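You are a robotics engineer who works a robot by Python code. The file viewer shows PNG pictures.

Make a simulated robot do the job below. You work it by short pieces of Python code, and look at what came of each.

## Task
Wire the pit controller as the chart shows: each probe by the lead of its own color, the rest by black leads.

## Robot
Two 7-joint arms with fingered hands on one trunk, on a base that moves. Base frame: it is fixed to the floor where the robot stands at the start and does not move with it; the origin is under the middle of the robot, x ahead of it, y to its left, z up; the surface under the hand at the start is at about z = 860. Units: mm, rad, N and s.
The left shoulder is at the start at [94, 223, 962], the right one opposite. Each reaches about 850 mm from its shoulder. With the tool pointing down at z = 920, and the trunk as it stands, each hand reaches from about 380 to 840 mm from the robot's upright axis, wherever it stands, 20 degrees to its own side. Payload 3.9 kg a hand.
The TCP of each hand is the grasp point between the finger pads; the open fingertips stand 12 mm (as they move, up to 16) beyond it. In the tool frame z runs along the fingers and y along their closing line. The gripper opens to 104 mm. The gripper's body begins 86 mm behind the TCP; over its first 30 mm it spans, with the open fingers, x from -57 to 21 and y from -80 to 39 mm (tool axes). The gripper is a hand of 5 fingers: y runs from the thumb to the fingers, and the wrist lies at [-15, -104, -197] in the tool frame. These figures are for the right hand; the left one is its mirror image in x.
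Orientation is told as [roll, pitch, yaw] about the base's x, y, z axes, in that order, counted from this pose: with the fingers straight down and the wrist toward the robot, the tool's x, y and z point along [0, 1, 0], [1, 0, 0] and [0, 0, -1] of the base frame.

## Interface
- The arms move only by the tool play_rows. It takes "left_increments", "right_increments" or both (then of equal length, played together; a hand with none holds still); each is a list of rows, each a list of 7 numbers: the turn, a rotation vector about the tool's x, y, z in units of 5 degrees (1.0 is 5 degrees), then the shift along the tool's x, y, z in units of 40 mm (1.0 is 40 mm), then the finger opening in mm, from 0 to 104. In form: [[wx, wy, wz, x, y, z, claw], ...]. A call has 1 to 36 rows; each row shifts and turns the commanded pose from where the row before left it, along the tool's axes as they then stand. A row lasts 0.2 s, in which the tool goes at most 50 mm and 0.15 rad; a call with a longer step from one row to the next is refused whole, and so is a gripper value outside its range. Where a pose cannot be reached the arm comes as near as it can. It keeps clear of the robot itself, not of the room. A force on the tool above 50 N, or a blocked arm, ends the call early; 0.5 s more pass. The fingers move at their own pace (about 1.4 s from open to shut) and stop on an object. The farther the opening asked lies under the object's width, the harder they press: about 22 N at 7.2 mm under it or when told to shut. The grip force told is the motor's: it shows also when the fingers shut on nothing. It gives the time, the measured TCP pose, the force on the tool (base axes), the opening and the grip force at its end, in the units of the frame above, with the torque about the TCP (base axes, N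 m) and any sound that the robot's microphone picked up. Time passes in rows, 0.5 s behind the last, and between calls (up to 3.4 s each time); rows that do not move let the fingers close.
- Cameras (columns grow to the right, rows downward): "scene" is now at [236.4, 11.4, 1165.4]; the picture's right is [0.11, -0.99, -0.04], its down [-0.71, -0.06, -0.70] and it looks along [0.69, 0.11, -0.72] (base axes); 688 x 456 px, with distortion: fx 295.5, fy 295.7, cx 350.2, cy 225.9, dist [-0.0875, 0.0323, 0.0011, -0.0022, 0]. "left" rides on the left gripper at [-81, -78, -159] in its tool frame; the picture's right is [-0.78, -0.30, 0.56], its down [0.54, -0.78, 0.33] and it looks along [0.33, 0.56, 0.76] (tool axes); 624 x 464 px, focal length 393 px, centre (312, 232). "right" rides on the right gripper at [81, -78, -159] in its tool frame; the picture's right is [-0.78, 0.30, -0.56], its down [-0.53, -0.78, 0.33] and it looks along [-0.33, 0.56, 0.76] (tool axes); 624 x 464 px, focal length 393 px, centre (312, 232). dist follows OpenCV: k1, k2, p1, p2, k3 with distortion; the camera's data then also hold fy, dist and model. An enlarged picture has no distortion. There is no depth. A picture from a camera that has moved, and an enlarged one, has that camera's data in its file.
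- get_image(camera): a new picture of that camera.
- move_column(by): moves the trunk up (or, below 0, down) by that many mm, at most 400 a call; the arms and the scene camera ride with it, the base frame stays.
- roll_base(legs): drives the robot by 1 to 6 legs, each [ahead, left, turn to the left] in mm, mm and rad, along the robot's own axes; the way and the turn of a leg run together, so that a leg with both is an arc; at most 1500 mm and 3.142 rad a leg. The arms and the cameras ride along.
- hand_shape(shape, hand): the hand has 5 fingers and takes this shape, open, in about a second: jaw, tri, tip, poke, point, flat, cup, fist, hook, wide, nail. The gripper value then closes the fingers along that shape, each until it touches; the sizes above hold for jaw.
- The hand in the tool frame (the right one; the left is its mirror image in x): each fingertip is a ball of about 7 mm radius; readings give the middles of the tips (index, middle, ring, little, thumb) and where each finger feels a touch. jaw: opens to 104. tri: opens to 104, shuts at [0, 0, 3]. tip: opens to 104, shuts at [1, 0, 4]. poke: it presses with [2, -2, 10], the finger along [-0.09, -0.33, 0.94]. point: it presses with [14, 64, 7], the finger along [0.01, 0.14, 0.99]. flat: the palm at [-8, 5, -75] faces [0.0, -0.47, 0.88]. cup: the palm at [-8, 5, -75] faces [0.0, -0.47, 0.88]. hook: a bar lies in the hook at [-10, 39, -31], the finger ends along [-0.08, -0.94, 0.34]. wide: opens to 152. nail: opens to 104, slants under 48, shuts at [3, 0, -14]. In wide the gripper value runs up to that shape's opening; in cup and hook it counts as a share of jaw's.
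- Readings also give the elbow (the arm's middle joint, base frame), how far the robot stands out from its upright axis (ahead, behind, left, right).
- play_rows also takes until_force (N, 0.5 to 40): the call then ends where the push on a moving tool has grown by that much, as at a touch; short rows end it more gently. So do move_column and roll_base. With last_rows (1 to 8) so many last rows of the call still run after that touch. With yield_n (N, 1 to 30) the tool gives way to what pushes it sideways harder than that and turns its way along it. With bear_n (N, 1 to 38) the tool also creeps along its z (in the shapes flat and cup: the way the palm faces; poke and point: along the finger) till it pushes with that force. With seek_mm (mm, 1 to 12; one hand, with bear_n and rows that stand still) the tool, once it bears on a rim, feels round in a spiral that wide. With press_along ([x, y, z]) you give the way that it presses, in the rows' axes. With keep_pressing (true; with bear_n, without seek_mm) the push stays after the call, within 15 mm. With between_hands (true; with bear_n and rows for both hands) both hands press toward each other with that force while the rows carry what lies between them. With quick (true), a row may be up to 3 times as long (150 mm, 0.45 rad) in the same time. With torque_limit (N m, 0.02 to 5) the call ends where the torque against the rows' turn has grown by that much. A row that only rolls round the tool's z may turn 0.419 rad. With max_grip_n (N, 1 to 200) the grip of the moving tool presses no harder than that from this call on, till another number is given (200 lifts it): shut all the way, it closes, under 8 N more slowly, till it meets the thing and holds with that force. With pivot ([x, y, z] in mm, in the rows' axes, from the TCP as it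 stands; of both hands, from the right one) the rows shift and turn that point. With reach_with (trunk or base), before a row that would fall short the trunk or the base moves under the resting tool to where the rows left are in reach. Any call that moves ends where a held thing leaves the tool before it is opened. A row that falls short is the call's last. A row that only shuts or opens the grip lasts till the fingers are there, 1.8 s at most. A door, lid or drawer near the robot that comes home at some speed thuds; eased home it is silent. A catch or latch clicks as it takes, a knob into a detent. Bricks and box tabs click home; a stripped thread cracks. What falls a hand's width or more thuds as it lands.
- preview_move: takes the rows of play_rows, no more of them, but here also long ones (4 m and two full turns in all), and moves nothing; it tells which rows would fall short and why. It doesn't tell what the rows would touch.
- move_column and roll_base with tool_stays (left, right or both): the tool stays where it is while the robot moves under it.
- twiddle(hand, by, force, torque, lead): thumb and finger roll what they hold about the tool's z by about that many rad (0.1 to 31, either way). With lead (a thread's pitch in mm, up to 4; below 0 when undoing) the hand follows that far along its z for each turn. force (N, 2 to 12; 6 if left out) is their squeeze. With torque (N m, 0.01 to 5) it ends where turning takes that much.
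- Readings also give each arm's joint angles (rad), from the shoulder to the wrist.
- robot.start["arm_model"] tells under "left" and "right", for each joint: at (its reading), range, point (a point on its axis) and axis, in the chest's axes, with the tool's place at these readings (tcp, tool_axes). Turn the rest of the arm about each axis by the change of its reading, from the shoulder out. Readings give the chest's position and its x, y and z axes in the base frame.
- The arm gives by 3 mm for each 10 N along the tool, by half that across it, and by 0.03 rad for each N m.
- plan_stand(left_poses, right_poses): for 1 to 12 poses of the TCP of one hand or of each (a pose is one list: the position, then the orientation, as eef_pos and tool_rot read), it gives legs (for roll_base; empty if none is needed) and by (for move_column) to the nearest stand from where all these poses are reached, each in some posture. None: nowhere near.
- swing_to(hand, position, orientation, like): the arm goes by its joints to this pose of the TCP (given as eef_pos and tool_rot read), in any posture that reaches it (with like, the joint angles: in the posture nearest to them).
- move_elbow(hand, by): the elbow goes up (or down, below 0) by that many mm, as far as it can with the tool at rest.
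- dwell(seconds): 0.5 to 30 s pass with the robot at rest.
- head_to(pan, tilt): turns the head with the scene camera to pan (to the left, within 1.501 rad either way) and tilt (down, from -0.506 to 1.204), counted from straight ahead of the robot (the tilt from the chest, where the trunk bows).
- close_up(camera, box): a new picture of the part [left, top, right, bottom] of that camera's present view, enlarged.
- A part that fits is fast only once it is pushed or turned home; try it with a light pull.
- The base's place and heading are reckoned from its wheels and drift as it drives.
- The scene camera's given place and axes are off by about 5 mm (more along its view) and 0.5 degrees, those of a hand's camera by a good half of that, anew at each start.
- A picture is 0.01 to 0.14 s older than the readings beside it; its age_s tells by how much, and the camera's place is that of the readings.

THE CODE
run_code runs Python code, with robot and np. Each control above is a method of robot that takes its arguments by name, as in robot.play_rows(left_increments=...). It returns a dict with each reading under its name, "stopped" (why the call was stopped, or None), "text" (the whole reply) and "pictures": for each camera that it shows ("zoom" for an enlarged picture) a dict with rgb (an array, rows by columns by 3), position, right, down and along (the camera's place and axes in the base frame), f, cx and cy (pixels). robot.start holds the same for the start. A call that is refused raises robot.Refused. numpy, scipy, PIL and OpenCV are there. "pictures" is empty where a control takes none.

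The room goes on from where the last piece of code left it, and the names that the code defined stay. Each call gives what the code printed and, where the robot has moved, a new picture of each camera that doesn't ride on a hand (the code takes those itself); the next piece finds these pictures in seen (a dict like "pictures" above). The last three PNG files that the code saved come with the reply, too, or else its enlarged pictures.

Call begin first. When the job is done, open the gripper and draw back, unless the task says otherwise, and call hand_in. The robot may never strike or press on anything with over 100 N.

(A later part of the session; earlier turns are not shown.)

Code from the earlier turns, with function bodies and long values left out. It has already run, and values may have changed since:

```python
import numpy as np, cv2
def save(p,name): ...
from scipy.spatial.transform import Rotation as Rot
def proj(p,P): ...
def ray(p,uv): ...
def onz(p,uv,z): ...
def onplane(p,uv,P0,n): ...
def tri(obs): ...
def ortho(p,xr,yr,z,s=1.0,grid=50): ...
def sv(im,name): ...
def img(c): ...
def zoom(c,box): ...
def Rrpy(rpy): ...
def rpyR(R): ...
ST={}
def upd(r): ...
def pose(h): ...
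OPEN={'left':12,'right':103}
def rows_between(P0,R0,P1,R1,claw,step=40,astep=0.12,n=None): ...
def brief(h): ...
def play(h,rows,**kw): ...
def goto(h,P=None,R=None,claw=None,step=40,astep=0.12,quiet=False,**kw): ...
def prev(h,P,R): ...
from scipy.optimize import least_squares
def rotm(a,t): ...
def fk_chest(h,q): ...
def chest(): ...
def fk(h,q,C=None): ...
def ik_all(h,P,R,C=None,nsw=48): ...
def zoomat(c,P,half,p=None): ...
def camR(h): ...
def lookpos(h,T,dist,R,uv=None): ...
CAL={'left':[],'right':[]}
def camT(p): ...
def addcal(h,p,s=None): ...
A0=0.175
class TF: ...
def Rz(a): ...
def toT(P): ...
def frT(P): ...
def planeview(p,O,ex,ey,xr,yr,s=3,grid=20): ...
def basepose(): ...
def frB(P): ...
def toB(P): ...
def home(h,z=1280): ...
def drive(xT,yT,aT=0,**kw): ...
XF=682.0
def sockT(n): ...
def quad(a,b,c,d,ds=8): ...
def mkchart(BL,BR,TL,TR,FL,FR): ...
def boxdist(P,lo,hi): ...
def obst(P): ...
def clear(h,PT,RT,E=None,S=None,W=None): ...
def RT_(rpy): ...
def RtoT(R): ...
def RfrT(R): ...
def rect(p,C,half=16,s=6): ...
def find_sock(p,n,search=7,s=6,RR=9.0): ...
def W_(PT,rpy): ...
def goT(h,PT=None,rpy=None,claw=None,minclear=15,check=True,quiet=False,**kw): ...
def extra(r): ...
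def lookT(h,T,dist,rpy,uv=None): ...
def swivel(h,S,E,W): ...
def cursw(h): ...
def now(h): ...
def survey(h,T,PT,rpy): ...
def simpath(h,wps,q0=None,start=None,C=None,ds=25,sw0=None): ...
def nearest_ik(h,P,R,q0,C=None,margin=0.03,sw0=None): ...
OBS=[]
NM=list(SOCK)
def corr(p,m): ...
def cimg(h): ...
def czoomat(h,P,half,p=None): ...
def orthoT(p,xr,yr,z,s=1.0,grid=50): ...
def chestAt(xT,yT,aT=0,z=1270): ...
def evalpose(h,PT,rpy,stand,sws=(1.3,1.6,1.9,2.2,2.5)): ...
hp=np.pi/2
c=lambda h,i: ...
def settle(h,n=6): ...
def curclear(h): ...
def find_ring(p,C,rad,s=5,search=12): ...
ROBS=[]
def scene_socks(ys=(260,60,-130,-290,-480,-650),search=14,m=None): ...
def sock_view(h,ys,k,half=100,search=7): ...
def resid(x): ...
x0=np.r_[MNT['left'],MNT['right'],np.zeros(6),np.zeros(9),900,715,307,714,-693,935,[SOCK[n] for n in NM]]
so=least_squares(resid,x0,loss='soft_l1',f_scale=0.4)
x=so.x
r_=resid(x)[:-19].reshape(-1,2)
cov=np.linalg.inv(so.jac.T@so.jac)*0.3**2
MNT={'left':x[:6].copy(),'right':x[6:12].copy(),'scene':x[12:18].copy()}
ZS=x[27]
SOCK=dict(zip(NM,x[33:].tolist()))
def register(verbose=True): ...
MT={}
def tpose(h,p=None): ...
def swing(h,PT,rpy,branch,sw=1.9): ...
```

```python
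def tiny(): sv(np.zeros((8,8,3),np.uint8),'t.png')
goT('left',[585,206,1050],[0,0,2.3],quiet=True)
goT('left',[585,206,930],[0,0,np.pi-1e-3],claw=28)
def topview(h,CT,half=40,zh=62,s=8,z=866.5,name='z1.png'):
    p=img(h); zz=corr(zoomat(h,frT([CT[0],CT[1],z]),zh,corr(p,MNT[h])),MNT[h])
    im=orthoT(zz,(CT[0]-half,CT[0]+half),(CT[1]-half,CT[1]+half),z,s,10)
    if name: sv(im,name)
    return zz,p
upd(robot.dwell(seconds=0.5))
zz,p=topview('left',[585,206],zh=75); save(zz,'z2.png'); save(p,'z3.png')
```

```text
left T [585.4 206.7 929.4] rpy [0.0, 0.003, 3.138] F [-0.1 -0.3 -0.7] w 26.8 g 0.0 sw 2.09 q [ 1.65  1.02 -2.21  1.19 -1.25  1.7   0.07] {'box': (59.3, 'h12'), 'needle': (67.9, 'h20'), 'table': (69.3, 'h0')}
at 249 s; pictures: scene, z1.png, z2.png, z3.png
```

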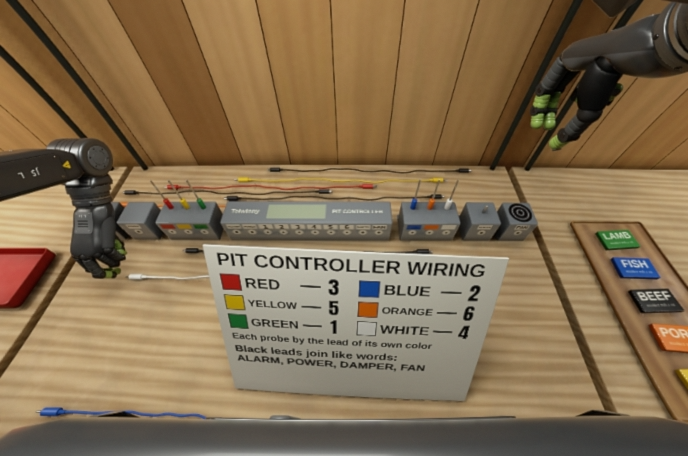

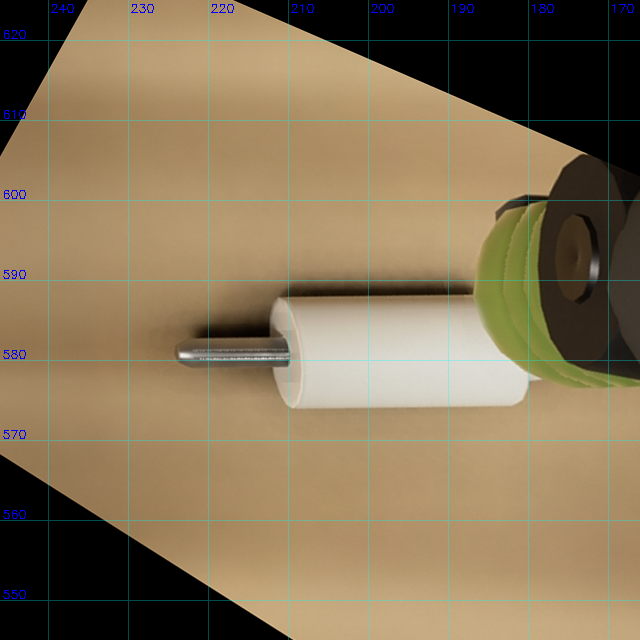

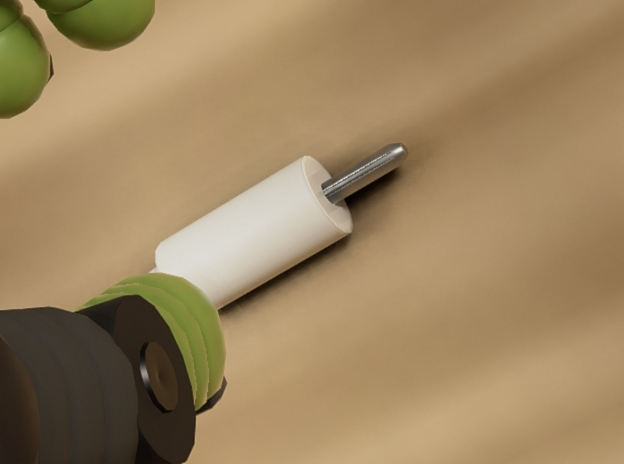

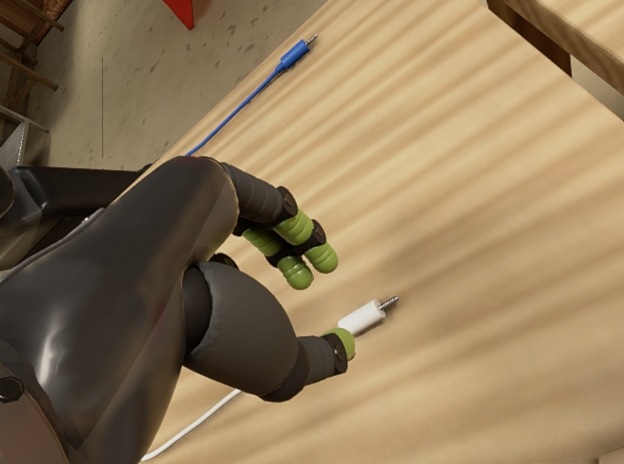

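```python
def tposeT(h,p=None):
    P,R=tpose(h,p); return toT(P),RtoT(R)
def fine(h,PT,RT=None,tol=0.4,it=3,step=25,**kw):
    for i in range(it):
        P,R=tposeT(h); Rt=R if RT is None else RT
        e=np.asarray(PT,float)-P; er=np.linalg.norm(Rot.from_matrix(R.T@Rt).as_rotvec())
        if np.linalg.norm(e)<tol and er<0.006: break
        r=play(h,rows_between(P,R,np.asarray(PT,float),Rt,OPEN[h],step)+[[0,0,0,0,0,0,OPEN[h]]],**kw)
        if r['stopped']: print('STOPPED',r['stopped']); break
    P,R=tposeT(h); return P,R
def shiftT(h,d,n=None,step=25,claw=None,rest=0,**kw):
    if claw is not None: OPEN[h]=claw
    P,R=pose(h); R=RtoT(R)
    return play(h,rows_between(np.zeros(3),R,np.asarray(d,float),R,OPEN[h],step,n=n)+[[0,0,0,0,0,0,OPEN[h]]]*rest,**kw)
def yaw_for(h,dirang): return dirang+(hp if h=='left' else -hp)
def FT(h): return (np.array(ST[h+'_ft_force'])@Rz(TF.a))
def descend(h,front,dirang,back=16.5,claw=27):
    d=np.array([np.cos(dirang),np.sin(dirang)]); c=np.array(front)-back*d
    R=Rrpy([0,0,yaw_for(h,dirang)]); OPEN[h]=claw
    fine(h,[c[0],c[1],895],R,it=1)
    P,_=fine(h,[c[0],c[1],879],R); print('above',P.round(1),FT(h).round(1))
    r=shiftT(h,[0,0,-12],n=12,until_force=2.5); P,_=tposeT(h); print('touch',P.round(1),FT(h).round(1),r['stopped'],ST[h+'_fingertips'][:2],ST[h+'_fingertips'][4])
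    return P
P=descend('left',[581,210],hp)
print(ST['text'])
p=img('left'); save(zoomat('left',tpose('left',p)[0]+[0,10,-5],62,corr(p,MNT['left'])),'z1.png')
```

```text
above [578.8 195.6 877.6] [ 0.3 -0.1  0. ]
  >> ["stopped in row 9 (left hand): the force on the tool changed by as much as was asked; the commanded pose now lies on the row's line, as far along as the tool got"]
touch [578.2 196.  872.8] [-0.  -0.7 -0.1] stopped in row 9 (left hand): the force on the tool changed by as much as was asked; the commanded pose now lies on the row's line, as far along as the tool got [[-8.1, 20.2, 4.1], [9.3, 20.7, 3.7]] [0.1, -21.2, 3.4]
time_s: 253.7
left_eef_pos: [542.8, 294.2, 871.8]
left_tool_rot: [0.001, 0.001, -2.967]
left_ft_force: [0.1, -0.7, -0.1]
left_ft_torque: [-0.03, -0.04, 0.0]
left_gripper_width: 26.9
left_grasp_force: 0.2
left_shape: tri
left_fingertips: [[-8.1, 20.2, 4.1], [9.3, 20.7, 3.7], [25.2, -7.3, -55.3], [36.2, -8.5, -62.5], [0.1, -21.2, 3.4]]
left_touch: [-, -, -, -, [-4.1, -24.2, 11.1]]
left_joint angles: [1.503, 0.977, -2.197, 1.15, -1.234, 1.58, 0.073]
left_elbow: [401.1, 260.3, 1245.1]
right_eef_pos: [693.5, -436.7, 1245.5]
right_tool_rot: [0.003, 0.004, 0.18]
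right_ft_force: [0.1, -0.6, 0.2]
right_ft_torque: [0.0, 0.0, 0.01]
right_gripper_width: 24.8
right_grasp_force: 0.0
right_shape: tri
right_fingertips: [[9.5, 19.7, 4.4], [-8.9, 19.6, 3.7], [-25.4, -6.9, -54.7], [-36.3, -8.2, -60.3], [0.1, -20.9, 3.0]]
right_joint angles: [2.295, 1.173, -1.721, 2.229, -1.59, 1.485, -2.089]
right_elbow: [490.7, -745.4, 1362.7]
left joints allow a turn about the tool's z of: [2.967, -2.618]
trunk travel left (down, up): [-384.0, 7.0]
robot x, y, heading: [281.4, -256.6, 0.174]
stands out: [508.0, 307.0, 559.0, 584.0]
chest position: [254.7, -260.8, 1269.5]
chest axes: [[0.985, 0.1724, -0.0013], [-0.1724, 0.985, -0.0004], [0.0012, 0.0006, 1.0]]
head pan, tilt: [-0.002, 0.948]
stopped in row 9 (left hand): the force on the tool changed by as much as was asked; the commanded pose now lies on the row's line, as far along as the tool got
at 254 s; pictures: scene, z1.png
```

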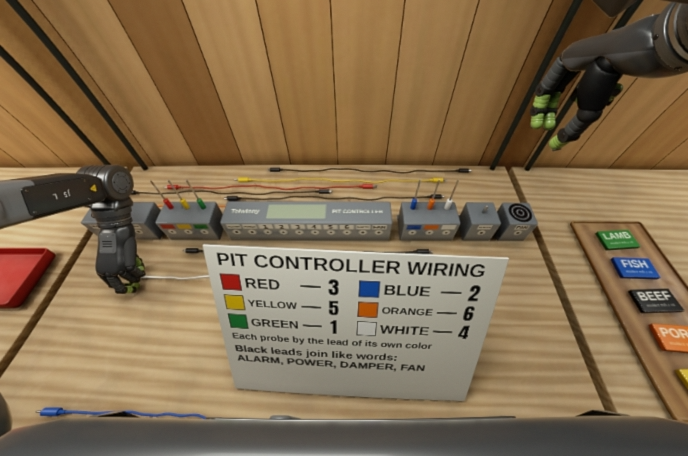

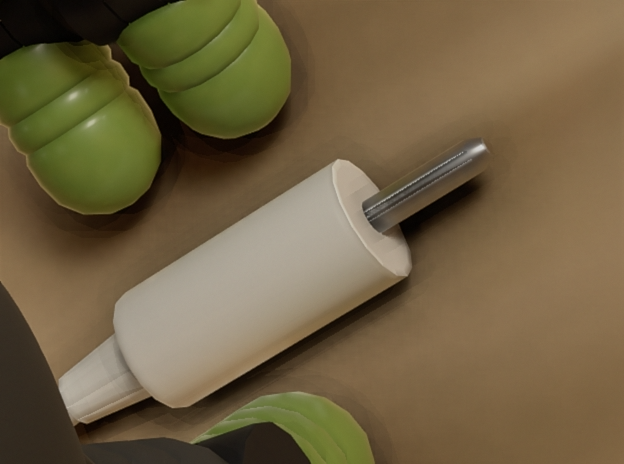

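```python
def show(h,tag=''):
    P,R=tposeT(h); print(tag,P.round(2),np.round(rpyR(R),4).tolist(),'read',toT(pose(h)[0]).round(1),'t',ST['time_s'])
show('left')
shiftT('left',[0,0,15]); show('left','up15'); upd(robot.dwell(seconds=1)); show('left','dwell')
for d in ([2,0,0],[0,-2,0],[0.5,0,0],[0.5,0,0],[0,0.5,0],[0,0.5,0],[0,0,-1],[0,0,0],[-1,-1,0]):
    shiftT('left',d,rest=1); show('left',d)
upd(robot.dwell(seconds=1)); show('left','dwell')
tiny()
```

```text
[578.2  196.02 872.77] [0.0019, 0.0006, -3.1374] read [579.  195.5 871.8] t 253.7
up15 [578.65 195.37 887.18] [0.0011, 0.0009, -3.1373] read [578.4 195.1 886.5] t 254.4
dwell [578.71 195.5  886.94] [0.001, 0.0001, -3.1365] read [578.5 195.2 886.2] t 255.4
[2, 0, 0] [580.25 195.25 885.73] [0.0001, 0.0006, -3.1374] read [580.9 196.3 887. ] t 256.0
[0, -2, 0] [579.74 192.76 887.84] [0.0008, 0.0011, -3.1384] read [580.1 192.5 887.6] t 256.5
[0.5, 0, 0] [581.02 192.44 887.05] [0.0027, 0.0004, -3.1354] read [580.8 191.9 887.7] t 257.0
[0.5, 0, 0] [581.34 193.2  886.98] [0.0013, -0.0002, -3.1385] read [580.3 192.1 887.2] t 257.5
[0, 0.5, 0] [581.72 192.82 887.63] [0.003, 0.0009, -3.1372] read [581.  192.  886.5] t 258.2
[0, 0.5, 0] [581.43 193.09 887.53] [0.003, 0.001, -3.1376] read [580.7 192.3 886.4] t 258.7
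[0, 0, -1] [581.36 193.2  887.53] [0.003, 0.0009, -3.1374] read [580.7 192.4 886.4] t 259.2
[0, 0, 0] [581.38 193.19 887.52] [0.003, 0.001, -3.1373] read [580.7 192.4 886.4] t 259.7
[-1, -1, 0] [579.55 192.76 885.14] [0.003, -0.0004, -3.1375] read [579.6 191.8 885.9] t 260.2
dwell [579.54 192.93 885.33] [0.0031, -0.0002, -3.1371] read [579.7 192.  886.1] t 261.2
at 261 s; pictures: scene, t.png
```

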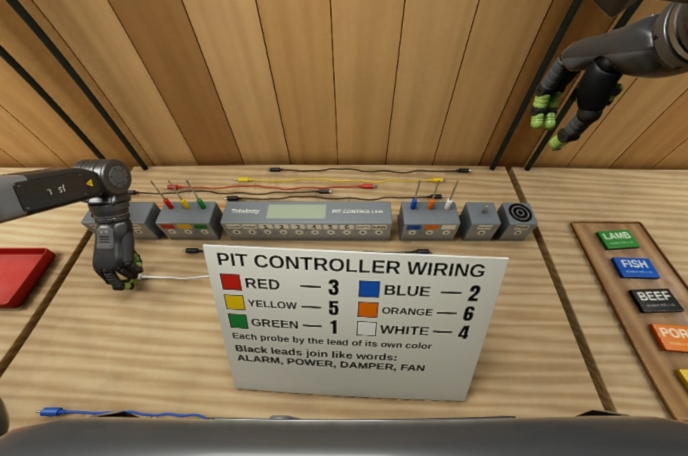

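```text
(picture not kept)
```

```python
box=[300,230,404,307]
def gray(z): return z['rgb'].astype(np.float32).mean(2)
ref=zoom('left',box); save(ref,'z1.png')
Rr=tposeT('left')[1]
def track(z,tpl,c0):
    m=cv2.matchTemplate(gray(z),tpl,cv2.TM_CCOEFF_NORMED); j,i=np.unravel_index(np.argmax(m),m.shape); return np.array([i,j])+c0,m.max()
Pt=frT([581,217,865.5]); uv=proj(corr(ref,MNT['left']),Pt).round().astype(int); print(uv)
tpl=gray(ref)[uv[1]-60:uv[1]+60,uv[0]-80:uv[0]+70]
cum=np.zeros(3)
for d in ([0,0,0],[0.5,0,0],[0.5,0,0],[0.5,0,0],[0,0.5,0],[0,0.5,0],[0,0.5,0],[0,0,0.5],[0,0,0.5],[0,0,0.5],[-1.5,-1.5,-1.5],[0,0,0]):
    shiftT('left',d,rest=1); cum+=d; z=zoom('left',box); u,sc_=track(z,tpl,np.array([80,60]))
    pred=proj(corr(ref,MNT['left']),Pt-Rz(TF.a)@cum); pred2=proj(corr(z,MNT['left']),Pt)
    print(d,'seen',u-uv,'cmd',(pred-uv).round(1),'pose',(pred2-uv).round(1),round(float(sc_),2))
```

```text
[482 341]
[0, 0, 0] seen [0 0] cmd [-0.5  0.1] pose [-0.5  0.3] 1.0
[0.5, 0, 0] seen [0 0] cmd [-2.8 -4.9] pose [-0.5  0.4] 1.0
[0.5, 0, 0] seen [-8 -8] cmd [-5.  -9.9] pose [ -9.6 -19.9] 0.99
[0.5, 0, 0] seen [ -1 -14] cmd [ -7.3 -14.9] pose [-12.7 -15.7] 0.99
[0, 0.5, 0] seen [ -2 -12] cmd [-12.2 -12.1] pose [-13.7 -14.5] 0.99
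[0, 0.5, 0] seen [-13  -9] cmd [-17.1  -9.2] pose [-19.  -22.7] 0.99
[0, 0.5, 0] seen [-24  -7] cmd [-22.   -6.3] pose [-32.2 -24. ] 0.99
[0, 0, 0.5] seen [-15  -2] cmd [-19.4  -5. ] pose [-20.7  -0.9] 0.99
[0, 0, 0.5] seen [-15  -2] cmd [-16.9  -3.6] pose [-20.8   0.1] 0.99
[0, 0, 0.5] seen [-13   6] cmd [-14.4  -2.3] pose [-22.8   8. ] 0.99
[-1.5, -1.5, -1.5] seen [6 6] cmd [-0.5  0.1] pose [-6.6  5.9] 0.99
[0, 0, 0] seen [6 6] cmd [-0.5  0.1] pose [-6.9  7. ] 0.99
at 268 s; pictures: scene, z1.png
```

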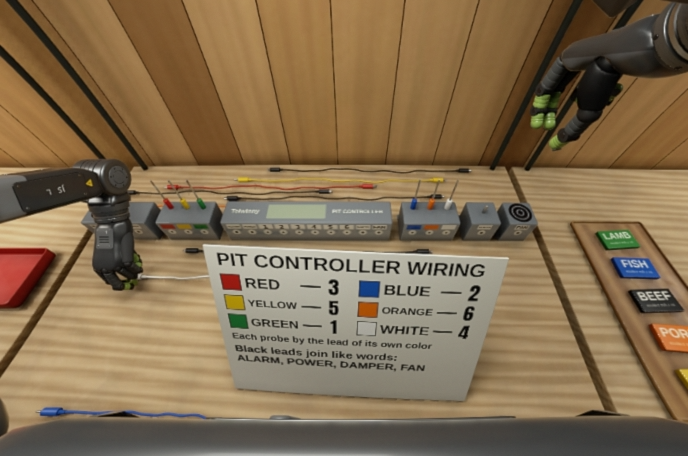

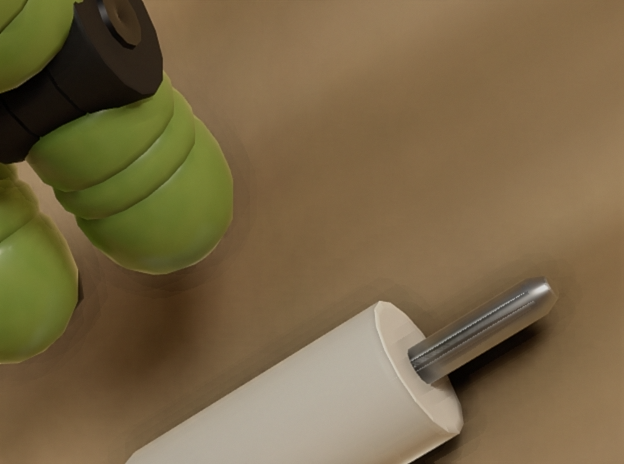

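```python
EST={}
_play=play
def meas(h):
    P,R=pose(h); P2,R2=tpose(h); return (P+P2)/2,R@Rot.from_rotvec(Rot.from_matrix(R.T@R2).as_rotvec()*0.6).as_matrix()
def est_reset(h): EST[h]=[*meas(h),1.0]
def play(h,rows,**kw):
    r=_play(h,rows,**kw); Pm,Rm=meas(h)
    if h not in EST or r['stopped'] or any(k in kw for k in('bear_n','yield_n','pivot')) or 'out of reach' in r['text']:
        EST[h]=[Pm,Rm,1.0]; return r
    P,R,n=EST[h]; L=0
    for row in rows:
        d=np.array(row[3:6])*40; P=P+R@d; R=R@Rot.from_rotvec(np.radians(np.array(row[:3])*5)).as_matrix(); L+=np.linalg.norm(d)+np.linalg.norm(row[:3])*10
    if np.linalg.norm(P-Pm)>3.5: EST[h]=[Pm,Rm,1.0]; return r
    n=1/(1/n+L/300)
    if L>0.9:
        n=min(n+1,8); P=P+(Pm-P)/n; R=R@Rot.from_rotvec(Rot.from_matrix(R.T@Rm).as_rotvec()/n).as_matrix()
    EST[h]=[P,R,n]; return r
def estT(h):
    if h not in EST or np.linalg.norm(EST[h][0]-pose(h)[0])>4.5: est_reset(h)
    return toT(EST[h][0]),RtoT(EST[h][1])
def mv(h,PT,RT=None,step=25,rest=1,n=None,**kw):
    P,R=estT(h); Rt=R if RT is None else RT
    r=play(h,rows_between(P,R,np.asarray(PT,float),Rt,OPEN[h],step,n=n)+[[0,0,0,0,0,0,OPEN[h]]]*rest,**kw)
    return r
def intool(h,z):
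    # picture with camera placed in the tool frame
    c,M=MT[h]; q=dict(z); q['position']=c.copy(); q['right'],q['down'],q['along']=M.T
    return corr(q,MNT[h])
def hzoom(h):
    return zoom(h,[290,240,394,317] if h=='left' else [230,240,334,317])
zt=intool('left',z)
for uv in [(417,367),(555,291)]: print(onz(zt,uv,885.5-865.5))
```

```text
[-17.84  -0.51  20.  ]
[-31.69  -0.93  20.  ]
at 268 s; pictures: none, as the robot has not moved
```

```python
def tshift(h,d,n=1,rest=0,claw=None,**kw):
    if claw is not None: OPEN[h]=claw
    return play(h,[[0,0,0,d[0]/40/n,d[1]/40/n,d[2]/40/n,OPEN[h]]]*n+[[0,0,0,0,0,0,OPEN[h]]]*rest,**kw)
def tips(h): 
    t=ST[h+'_fingertips']; print('  tips',t[0],t[1],t[4],'touch',ST.get(h+'_touch'),'w',ST[h+'_gripper_width'],'g',ST[h+'_grasp_force'],'F',FT(h).round(1))
est_reset('left')
tshift('left',[-1.3,-0.5,8],n=2,rest=1)
r=tshift('left',[0,0,9],n=12,until_force=2.5); print(estT('left')[0]); tips('left')
r=tshift('left',[0,0,0],claw=0,rest=3,max_grip_n=20); print(estT('left')[0]); tips('left')
g0=hzoom('left'); save(g0,'z1.png')
shiftT('left',[0,0,40],n=5,rest=2); tips('left')
g1=hzoom('left'); save(g1,'z2.png')
```

```text
>> ["stopped in row 10 (left hand): the force on the tool changed by as much as was asked; the commanded pose now lies on the row's line, as far along as the tool got"]
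[580.94 194.6  871.91]
  tips [-8.1, 20.2, 4.1] [9.3, 20.7, 3.7] [-0.7, -21.4, 3.3] touch [None, None, None, None, [-3.6, -25.3, 12.9]] w 27.4 g 0.1 F [0.1 0.8 0.8]
[580.94 194.6  871.91]
  tips [-8.8, 9.0, 4.1] [7.9, 9.5, 4.2] [0.1, -10.9, 3.1] touch [[-7.3, 5.1, 3.6], [7.3, 4.8, 4.1], None, None, [0.3, -6.2, 3.9]] w 5.2 g 19.6 F [0.7 0.3 1.1]
  tips [-8.2, 8.1, 3.7] [7.2, 9.9, 4.0] [0.1, -10.9, 3.1] touch [[-7.8, 3.5, 5.2], [6.9, 4.0, 5.1], None, None, [-0.1, -6.2, 5.1]] w 3.8 g 19.8 F [-0.5  0.3  0.6]
at 275 s; pictures: scene, z1.png, z2.png
```

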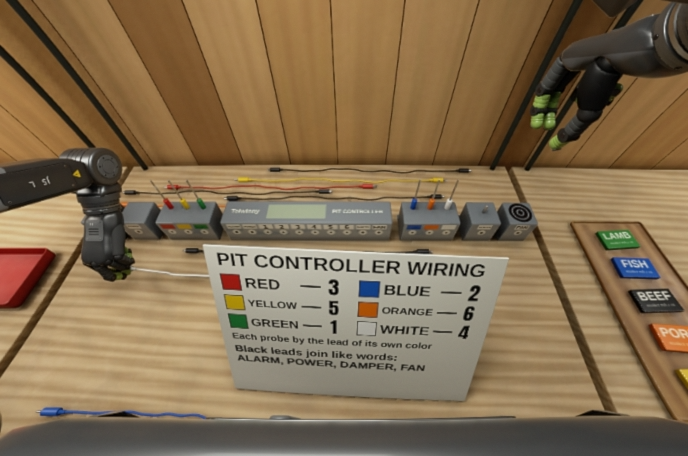

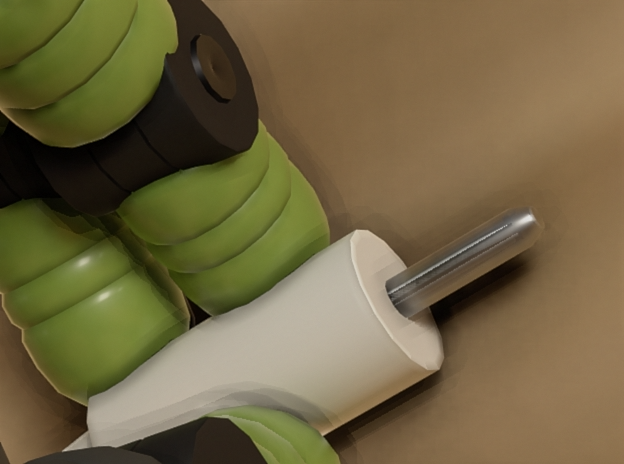

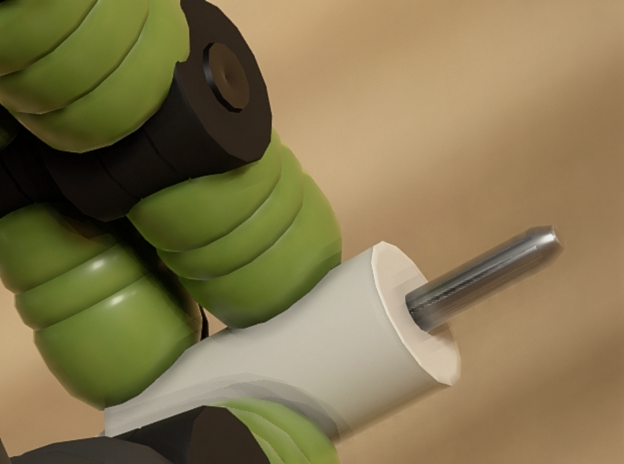

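```python
upd(robot.dwell(seconds=3)); tips('left')
g2=hzoom('left')
shiftT('left',[0,-60,60],step=15,rest=2); tips('left')
mv('left',[590,110,975],Rrpy([0,0,hp]),step=20,rest=3); tips('left'); now('left')
g3=hzoom('left')
sv(np.hstack([g2['rgb'],g3['rgb']]),'z1.png')
P,R=estT('left'); zs=czoomat('scene',frT(P+R@[-20,0,5]),57); save(zs,'z2.png')
```

```text
tips [-8.9, 3.6, 3.7] [8.9, 0.0, 2.9] [-1.7, -1.4, 2.5] touch [[-7.8, 3.5, 5.2], [6.9, 4.0, 5.1], None, None, [-0.1, -6.2, 5.1]] w 0.1 g 20.0 F [0.5 0.7 0. ]
  >> ['stopped in row 1 (left hand): the held thing left the tool; the commanded pose is now the measured one']
  tips [-7.1, 6.2, 4.8] [8.6, -0.7, 1.3] [-2.0, -0.1, 1.9] touch [[-7.8, 3.5, 5.2], [6.9, 4.0, 5.1], None, None, [-0.1, -6.2, 5.1]] w 0.1 g 20.7 F [ 0.5 -0.1  0. ]
  tips [-9.4, 2.8, 4.2] [10.5, -4.8, 0.7] [-0.8, 2.5, -0.7] touch [[-7.8, 3.5, 5.2], [6.9, 4.0, 5.1], None, None, [-0.1, -6.2, 5.1]] w 0.1 g 19.8 F [ 0.5 -0.4 -0.4]
left T [590.  110.7 974. ] rpy [0.001, 0.0, 1.567] F [ 0.5 -0.4 -0.4] w 0.1 g 19.8 sw 1.92 q [ 1.88  1.13 -2.27  2.07 -2.04  1.67 -0.6 ] {}
at 285 s; pictures: scene, z1.png, z2.png
```

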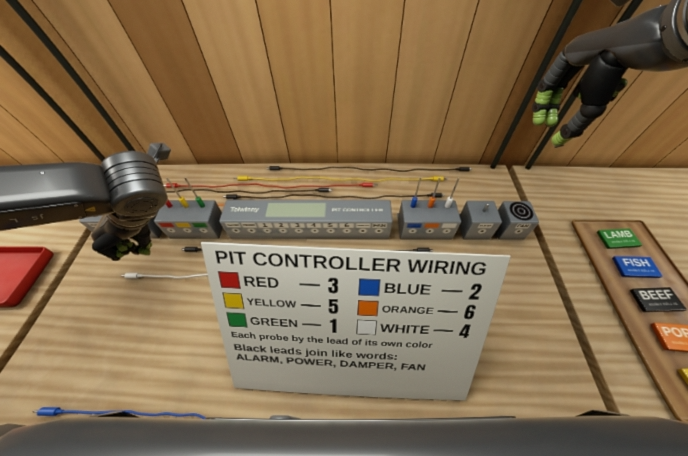

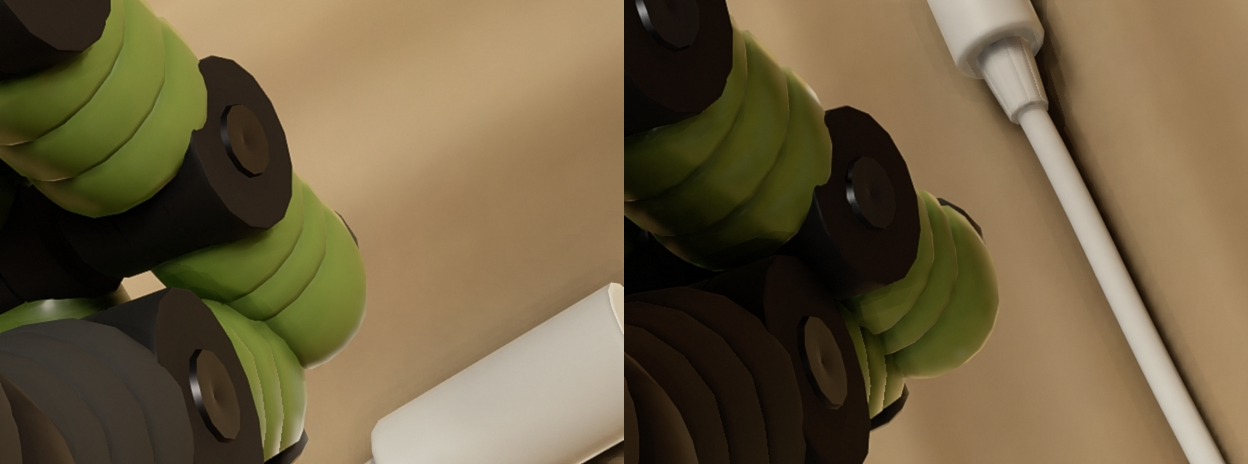

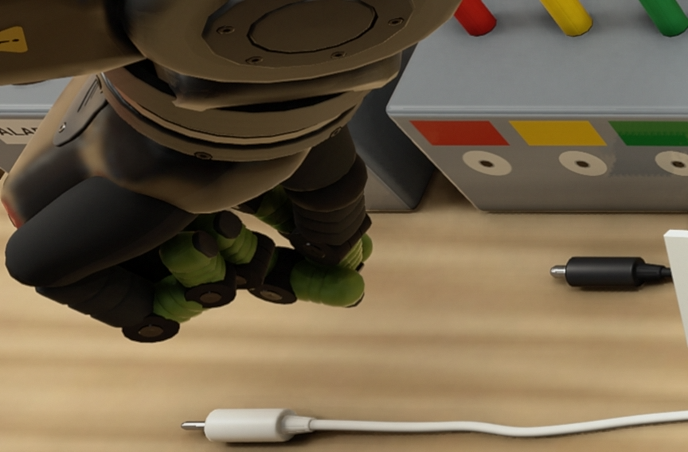

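```python
tshift('left',[0,0,0],claw=27,rest=2,max_grip_n=200)
def hover(h,front,dirang,z=900,back=16.5,claw=27,side=0):
    d=np.array([np.cos(dirang),np.sin(dirang)]); c=np.array(front,float)-back*d
    rpy=[0,0,yaw_for(h,dirang)]; P=estT(h)[0]
    if np.linalg.norm(P[:2]-c)>25 or np.linalg.norm(Rot.from_matrix(estT(h)[1].T@Rrpy(rpy)).as_rotvec())>0.3:
        goT(h,[c[0],c[1],max(P[2],z+40)],rpy,claw=claw,quiet=True)
    goT(h,[c[0],c[1],z],rpy,claw=claw,quiet=True,minclear=2)
    mv(h,[c[0],c[1],z],Rrpy(rpy),rest=2)
def toolview(h,zplane,name='z1.png',box=None,xr=(-45,25),yr=(-25,25),s=9):
    z=zoom(h,box or ([270,220,450,354] if h=='left' else [174,220,354,354])); zt=intool(h,z)
    sg=1 if h=='left' else -1
    # image x: forward (toward the plug tip), image y: toward the thumb
    im=planeview(zt,np.array([0,0,zplane]),np.array([-sg,0,0.]),np.array([0,-1,0.]),(-xr[1],-xr[0]),yr,s=s,grid=5)
    if name: sv(im,name)
    return z,im
print(toT(onz(zs,(207,426),865.5)),toT(onz(zs,(183,426),865.5)))
hover('left',[575,232],hp); now('left')
z,im=toolview('left',estT('left')[0][2]-865.5)
```

```text
[578.17 222.64 865.5 ] [578.13 232.21 865.5 ]
left T [575.  216.2 899.6] rpy [-0.002, -0.005, 3.138] F [-0.2  0.4 -0.6] w 27.2 g 0.1 sw 2.09 q [ 1.55  1.04 -2.15  1.17 -1.29  1.67  0.05] {'box': (61.2, 'h14'), 'needle': (63.4, 'h22'), 'table': (39.7, 'h0')}
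at 294 s; pictures: scene, z1.png
```

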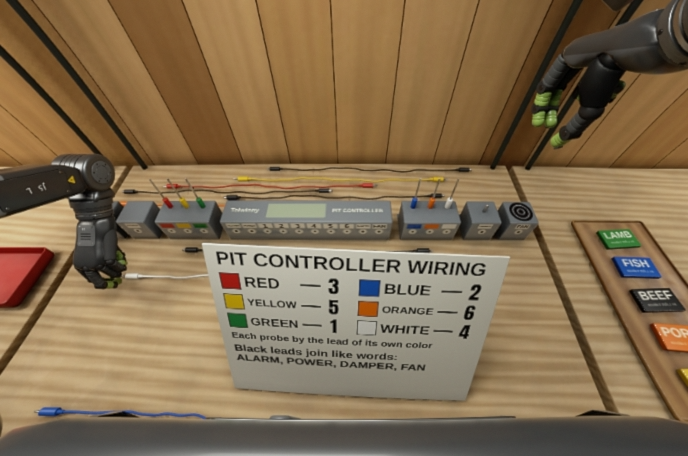

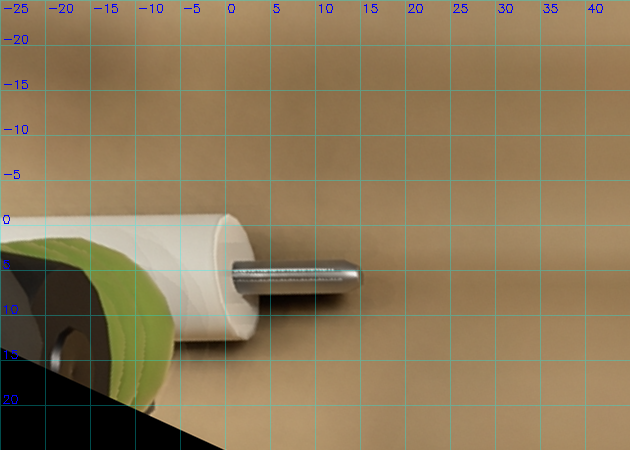

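```python
register()
zs2=czoomat('scene',frT([580,217,866]),57); save(zs2,'z2.png')
print(proj(zs2,frT([580.7,217,865.5])),proj(zs2,frT([580.7,231,865.5])))
print(ST['robot x, y, heading'],ST['chest axes'],ST['head pan, tilt'])
for n in ('red','yellow','green'): print(find_sock(zs,n)['X']-sockT(n) if find_sock(zs,n) else None)
```

```text
reg n=23 shift [-0.02  0.01  0.06] rms 0.08 base [ 228. -303.    0.]
[372.13 216.03] [337.61 215.89]
[281.4, -256.6, 0.174] [[0.985, 0.1724, -0.0015], [-0.1724, 0.985, -0.0005], [0.0014, 0.0008, 1.0]] [-0.002, 0.948]
[ 0.   -0.4   0.05]
[ 0.   -0.53  0.11]
None
at 295 s; pictures: scene, z2.png
```

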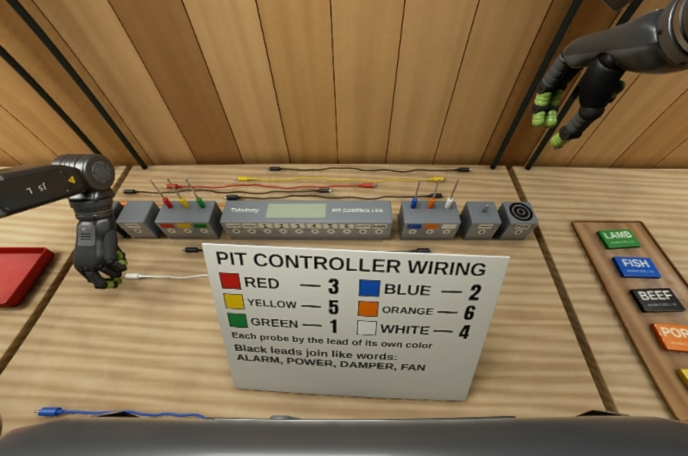

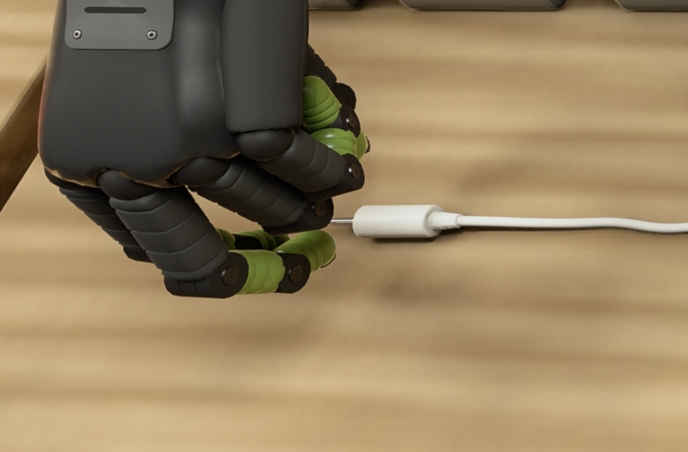

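```python
def center_on(h,fwd,lat,ang=0,back=16.5,dz=20):
    # fwd, lat: plug front in the tool view (forward, toward thumb); ang: slope of its axis toward the thumb
    sg=1 if h=='left' else -1
    d=np.array([-sg*np.cos(ang),-np.sin(ang),0]); f=np.array([-sg*fwd,-lat,0]); t=f-back*d
    P,R=estT(h); R2=R@rotm([0,0,1],sg*ang)
    mv(h,P+R@t,R2,rest=0); mv(h,P+R@t+[0,0,-dz],R2,rest=1)
center_on('left',1,5.7,dz=22)
r=tshift('left',[0,0,0],n=8,bear_n=4); print(estT('left')[0]); tips('left')
r=tshift('left',[0,0,0],n=3,claw=0,max_grip_n=6,bear_n=4); print(estT('left')[0]); tips('left')
G=[hzoom('left')]
shiftT('left',[0,0,12],n=3,rest=2); tips('left'); G.append(hzoom('left'))
for i in range(2):
    upd(robot.dwell(seconds=5)); tips('left'); G.append(hzoom('left'))
sv(np.vstack([np.hstack([g['rgb'] for g in G[:2]]),np.hstack([g['rgb'] for g in G[2:]])]),'z1.png')
```

```text
[580.3  201.25 871.7 ]
  tips [-8.9, 20.2, 3.7] [8.6, 21.1, 4.5] [0.3, -20.0, 2.4] touch [[-10.8, 20.4, 11.9], [13.3, 19.5, 12.1], None, None, [-4.4, -24.2, 12.1]] w 27.9 g 0.0 F [ 0.1 -0.7  2.6]
[580.38 200.39 871.89]
  tips [-9.4, 9.3, 2.9] [9.1, 8.8, 3.4] [0.6, -15.5, 2.8] touch [[-8.5, 6.4, 8.4], [9.3, 4.5, 3.5], None, None, [-1.7, -12.6, 8.3]] w 6.6 g 6.7 F [0.3 0.9 4.5]
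  tips [-9.4, 9.3, 2.9] [9.1, 8.8, 3.4] [-0.1, -14.4, 3.3] touch [[-9.5, 4.7, 5.1], [8.9, 4.4, 3.7], None, None, [-0.3, -7.7, 4.1]] w 5.7 g 6.1 F [-0.4  0.7 -0.1]
  tips [-9.4, 9.3, 2.9] [9.1, 8.8, 3.4] [-0.1, -14.4, 3.3] touch [[-8.9, 4.5, 4.0], [9.0, 4.1, 4.2], None, None, [0.0, -7.7, 4.1]] w 6.8 g 6.2 F [ 0.   0.7 -0.6]
  tips [-9.4, 9.3, 2.9] [9.1, 8.8, 3.4] [-0.1, -14.4, 3.3] touch [[-9.1, 4.0, 3.3], [9.4, 3.8, 4.4], None, None, [0.9, -7.8, 3.7]] w 7.9 g 6.4 F [0.6 0.4 0.2]
at 311 s; pictures: scene, z1.png
```

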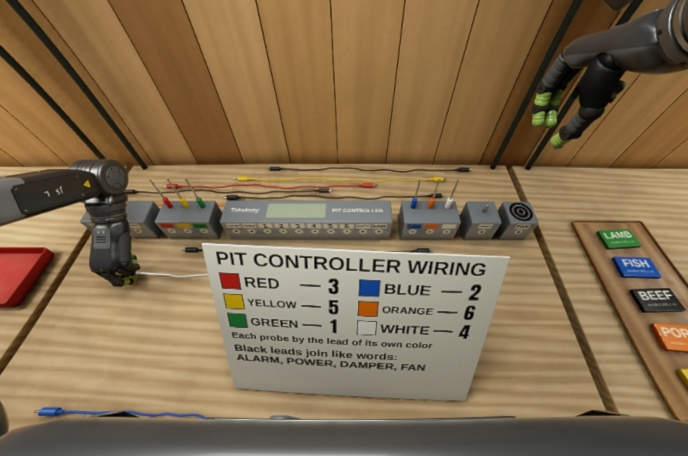

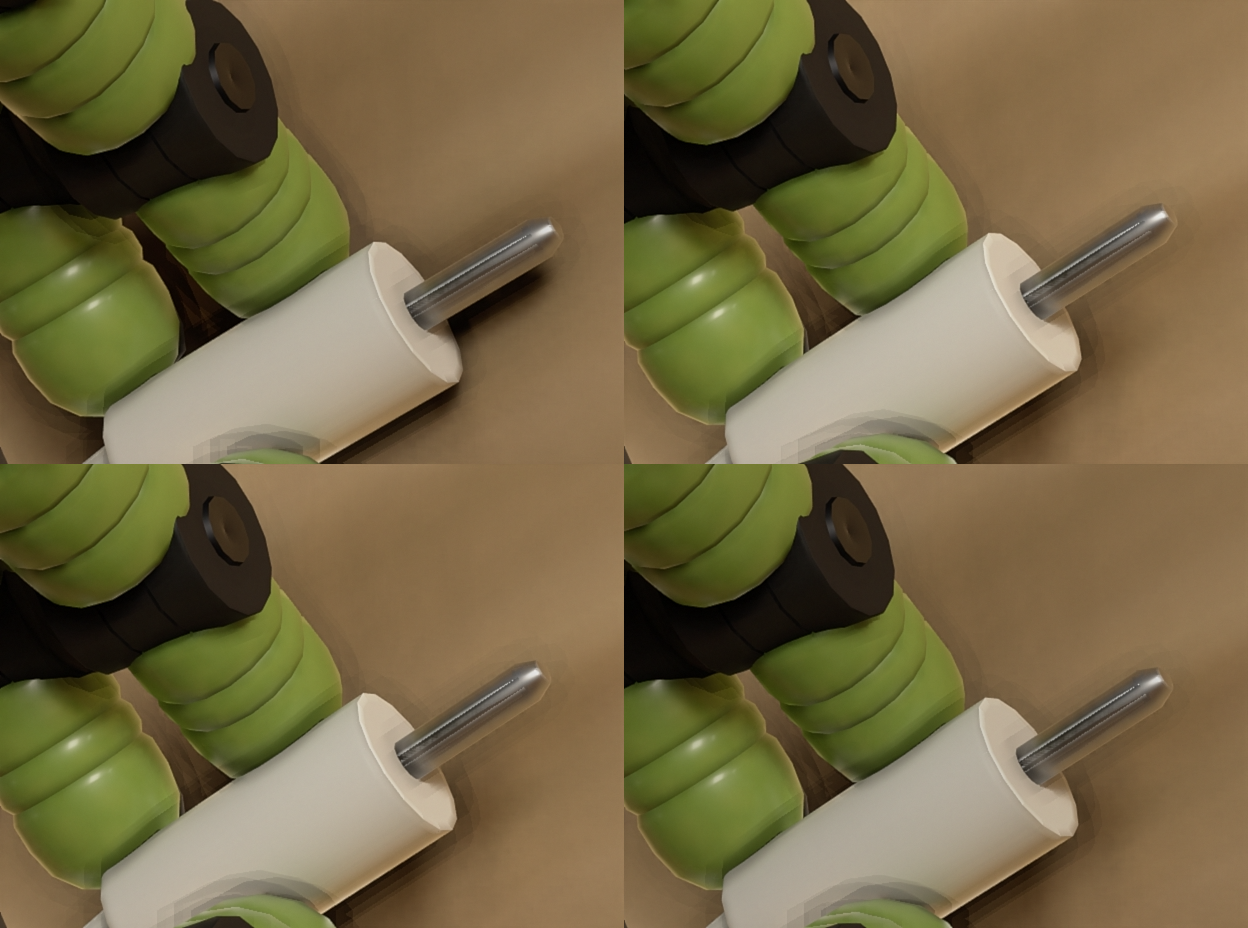

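```python
def rectz(h,z,zplane,xr=(-15,40),yr=(-15,15),s=11):
    sg=1 if h=='left' else -1
    return planeview(intool(h,z),np.array([0,0,zplane]),np.array([-sg,0,0.]),np.array([0,-1,0.]),xr,yr,s=s,grid=5)
def chk(r):
    if r['stopped']: raise RuntimeError(r['stopped'])
chk(shiftT('left',[0,-30,60],step=15))
chk(goT('left',[610,60,960],[0,0,2.2],step=25,astep=0.08,quiet=True))
chk(goT('left',[625,-60,960],[0,0,hp],step=25,astep=0.08))
chk(goT('left',[625,SOCK['c4'],950],[0,0,hp],step=25)); tips('left')
chk(goT('left',[632,SOCK['c4'],905],[0,0,hp],step=15)); tips('left')
g=hzoom('left')
sv(np.vstack([rectz('left',G[0],6),rectz('left',g,6)]),'z1.png')
save(img('left'),'z2.png')
```

```text
left T [623.3 -61.5 959.3] rpy [0.003, -0.002, 1.572] F [-0.2 -0.5 -0.6] w 3.9 g 6.2 sw 1.97 q [ 1.73  0.59 -2.12  1.93 -1.76  1.72 -0.24] {'chart': (57.0, 'h19'), 'box': (51.3, 'h1')}
left T [ 626.2 -211.4  949.9] rpy [-0.003, 0.004, 1.574] F [0.1 0.1 0.8] w 4.9 g 5.4 sw 1.90 q [ 1.61  0.17 -2.    1.66 -1.63  1.79 -0.08] {'chart': (59.1, 'h11'), 'box': (44.1, 'h1')}
  tips [-8.8, 8.4, 5.7] [9.7, 8.7, 4.0] [-0.7, -14.2, 3.1] touch [[-8.8, 3.8, 5.5], [8.2, 3.4, 3.8], None, None, [0.2, -8.6, 5.1]] w 4.9 g 5.4 F [0.1 0.1 0.8]
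left T [ 633.  -213.   905.3] rpy [0.0, 0.0, 1.569] F [ 0.4 -0.4  0.1] w 4.9 g 6.4 sw 1.91 q [ 1.52  0.14 -2.04  1.57 -1.7   1.73 -0.11] {'chart': (53.2, 'fore'), 'box': (31.0, 'h3'), 'table': (45.3, 'h0')}
  tips [-8.8, 8.4, 5.7] [9.7, 8.7, 4.0] [-0.7, -14.2, 3.1] touch [[-10.7, 5.0, 5.0], [9.1, 3.9, 3.4], None, None, [0.5, -8.9, 4.7]] w 4.9 g 6.4 F [ 0.4 -0.4  0.1]
at 322 s; pictures: scene, z1.png, z2.png
```

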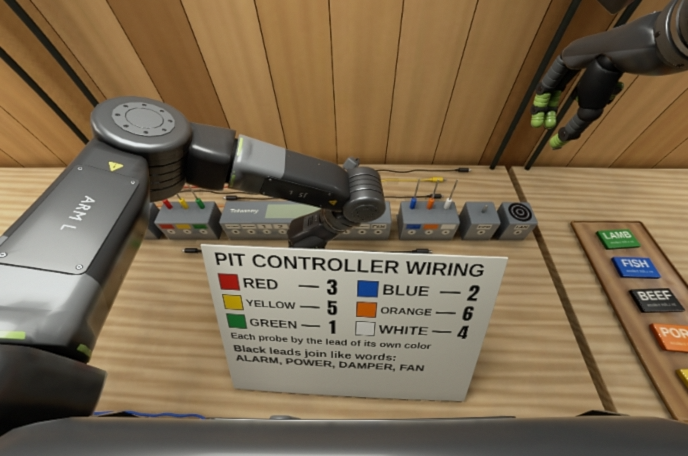

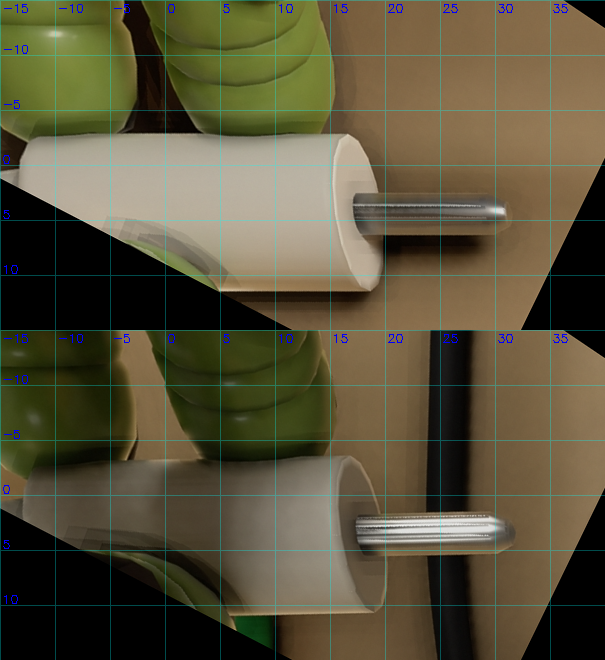

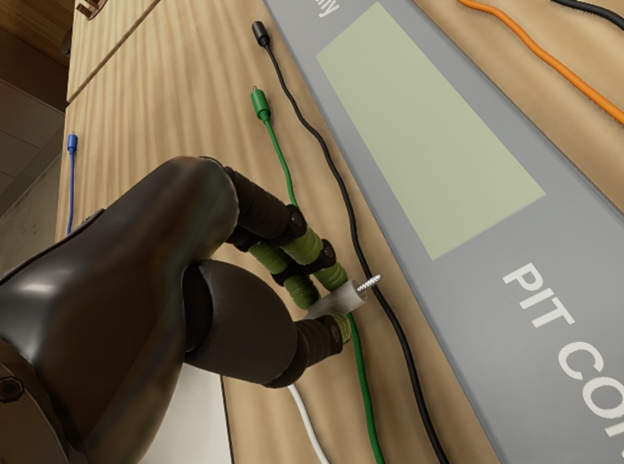

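```python
TIP={}; BIAS={'left':np.zeros(3),'right':np.zeros(3)}
def settip(h,fwd,lat,z=6.0): TIP[h]=np.array([(-fwd if h=='left' else fwd),-lat,z])
def tipT(h): P,R=estT(h); return P+R@TIP[h]
def lineup(h,n,gap=3,off=(0,0),ang=0,pitch=0):
    sg=1 if h=='left' else -1
    R=rotm([0,1,0],pitch)@Rrpy([0,0,sg*hp])@rotm([0,0,1],-sg*ang)
    T=sockT(n)+BIAS[h]+[-gap,off[0],off[1]]
    mv(h,T-[3,0,0]-R@TIP[h],R,step=10,rest=1)
    for k in (1.5,0): mv(h,T-[k,0,0]-R@TIP[h],R,rest=1)
def push(h,n,dist,F,step=0.8,**kw):
    k=int(min(36,np.ceil(dist/step))); r=shiftT(h,[dist,0,0],n=k,until_force=F,**kw)
    print('push: tip-sock',(tipT(h)-sockT(n)).round(1),'F',FT(h).round(1),'stop' if r['stopped'] else 'free'); return r
_extra2=extra
def extra(r): return [l for l in _extra2(r) if 'changed by as much as was asked' not in l]
settip('left',31.8,3.5)
lineup('left','c4'); print(tipT('left')-sockT('c4'),FT('left'))
push('left','c4',10,3); tips('left')
sv(rectz('left',hzoom('left'),6),'z1.png')
```

```text
[-2.89  0.03  0.03] [ 0.33  0.15 -1.7 ]
push: tip-sock [ 3.6 -0.3  0.1] F [-2.1 -1.1  0.5] stop
  tips [-9.5, 8.6, 3.5] [9.7, 8.7, 4.0] [-0.7, -14.2, 3.1] touch [[-9.1, 3.0, 4.8], [8.8, 4.3, 4.6], None, None, [-0.1, -8.7, 5.4]] w 5.8 g 6.0 F [-2.1 -1.1  0.5]
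at 326 s; pictures: scene, z1.png
```

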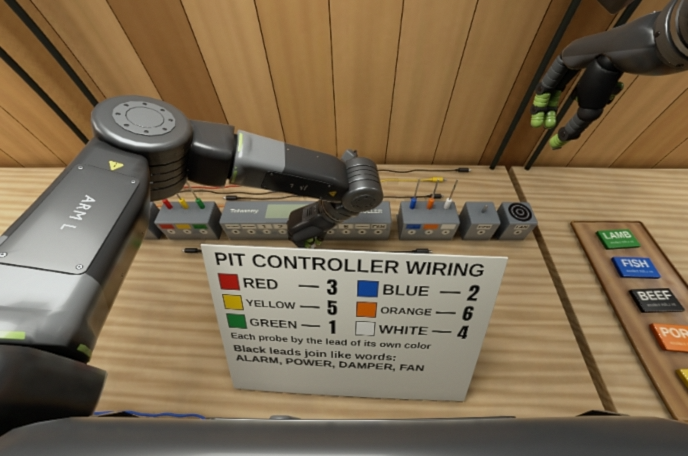

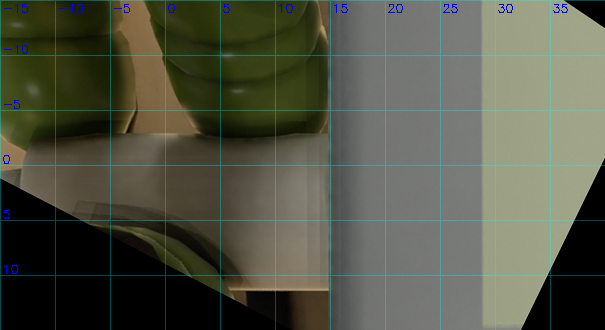

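```python
for i in range(6):
    r=push('left','c4',2,6,step=0.5)
    if r['stopped']: break
tips('left')
sv(rectz('left',zoom('left',[270,250,374,327]),6,xr=(-25,30)),'z1.png')
```

```text
push: tip-sock [ 5.1 -0.2 -0.3] F [-3.3  0.5 -0.5] free
push: tip-sock [ 6.7 -0.4 -0.4] F [-2.8 -0.4 -0.3] free
push: tip-sock [ 8.5 -0.5 -0.4] F [-4.5 -0.8  0.3] free
push: tip-sock [10.3 -0.4 -0.3] F [-7.   0.2  0.8] free
push: tip-sock [11.9 -0.4 -0.4] F [-8.8  0.3  0.3] free
push: tip-sock [13.7 -0.4 -0.2] F [-7.8 -0.9  2.1] free
  tips [-8.3, 7.8, 3.5] [8.7, 7.6, 4.5] [-0.7, -14.4, 2.5] touch [[-8.5, 2.4, 4.9], [9.1, 3.4, 4.8], None, None, [0.0, -9.3, 5.1]] w 5.9 g 6.2 F [-7.8 -0.9  2.1]
at 333 s; pictures: scene, z1.png
```

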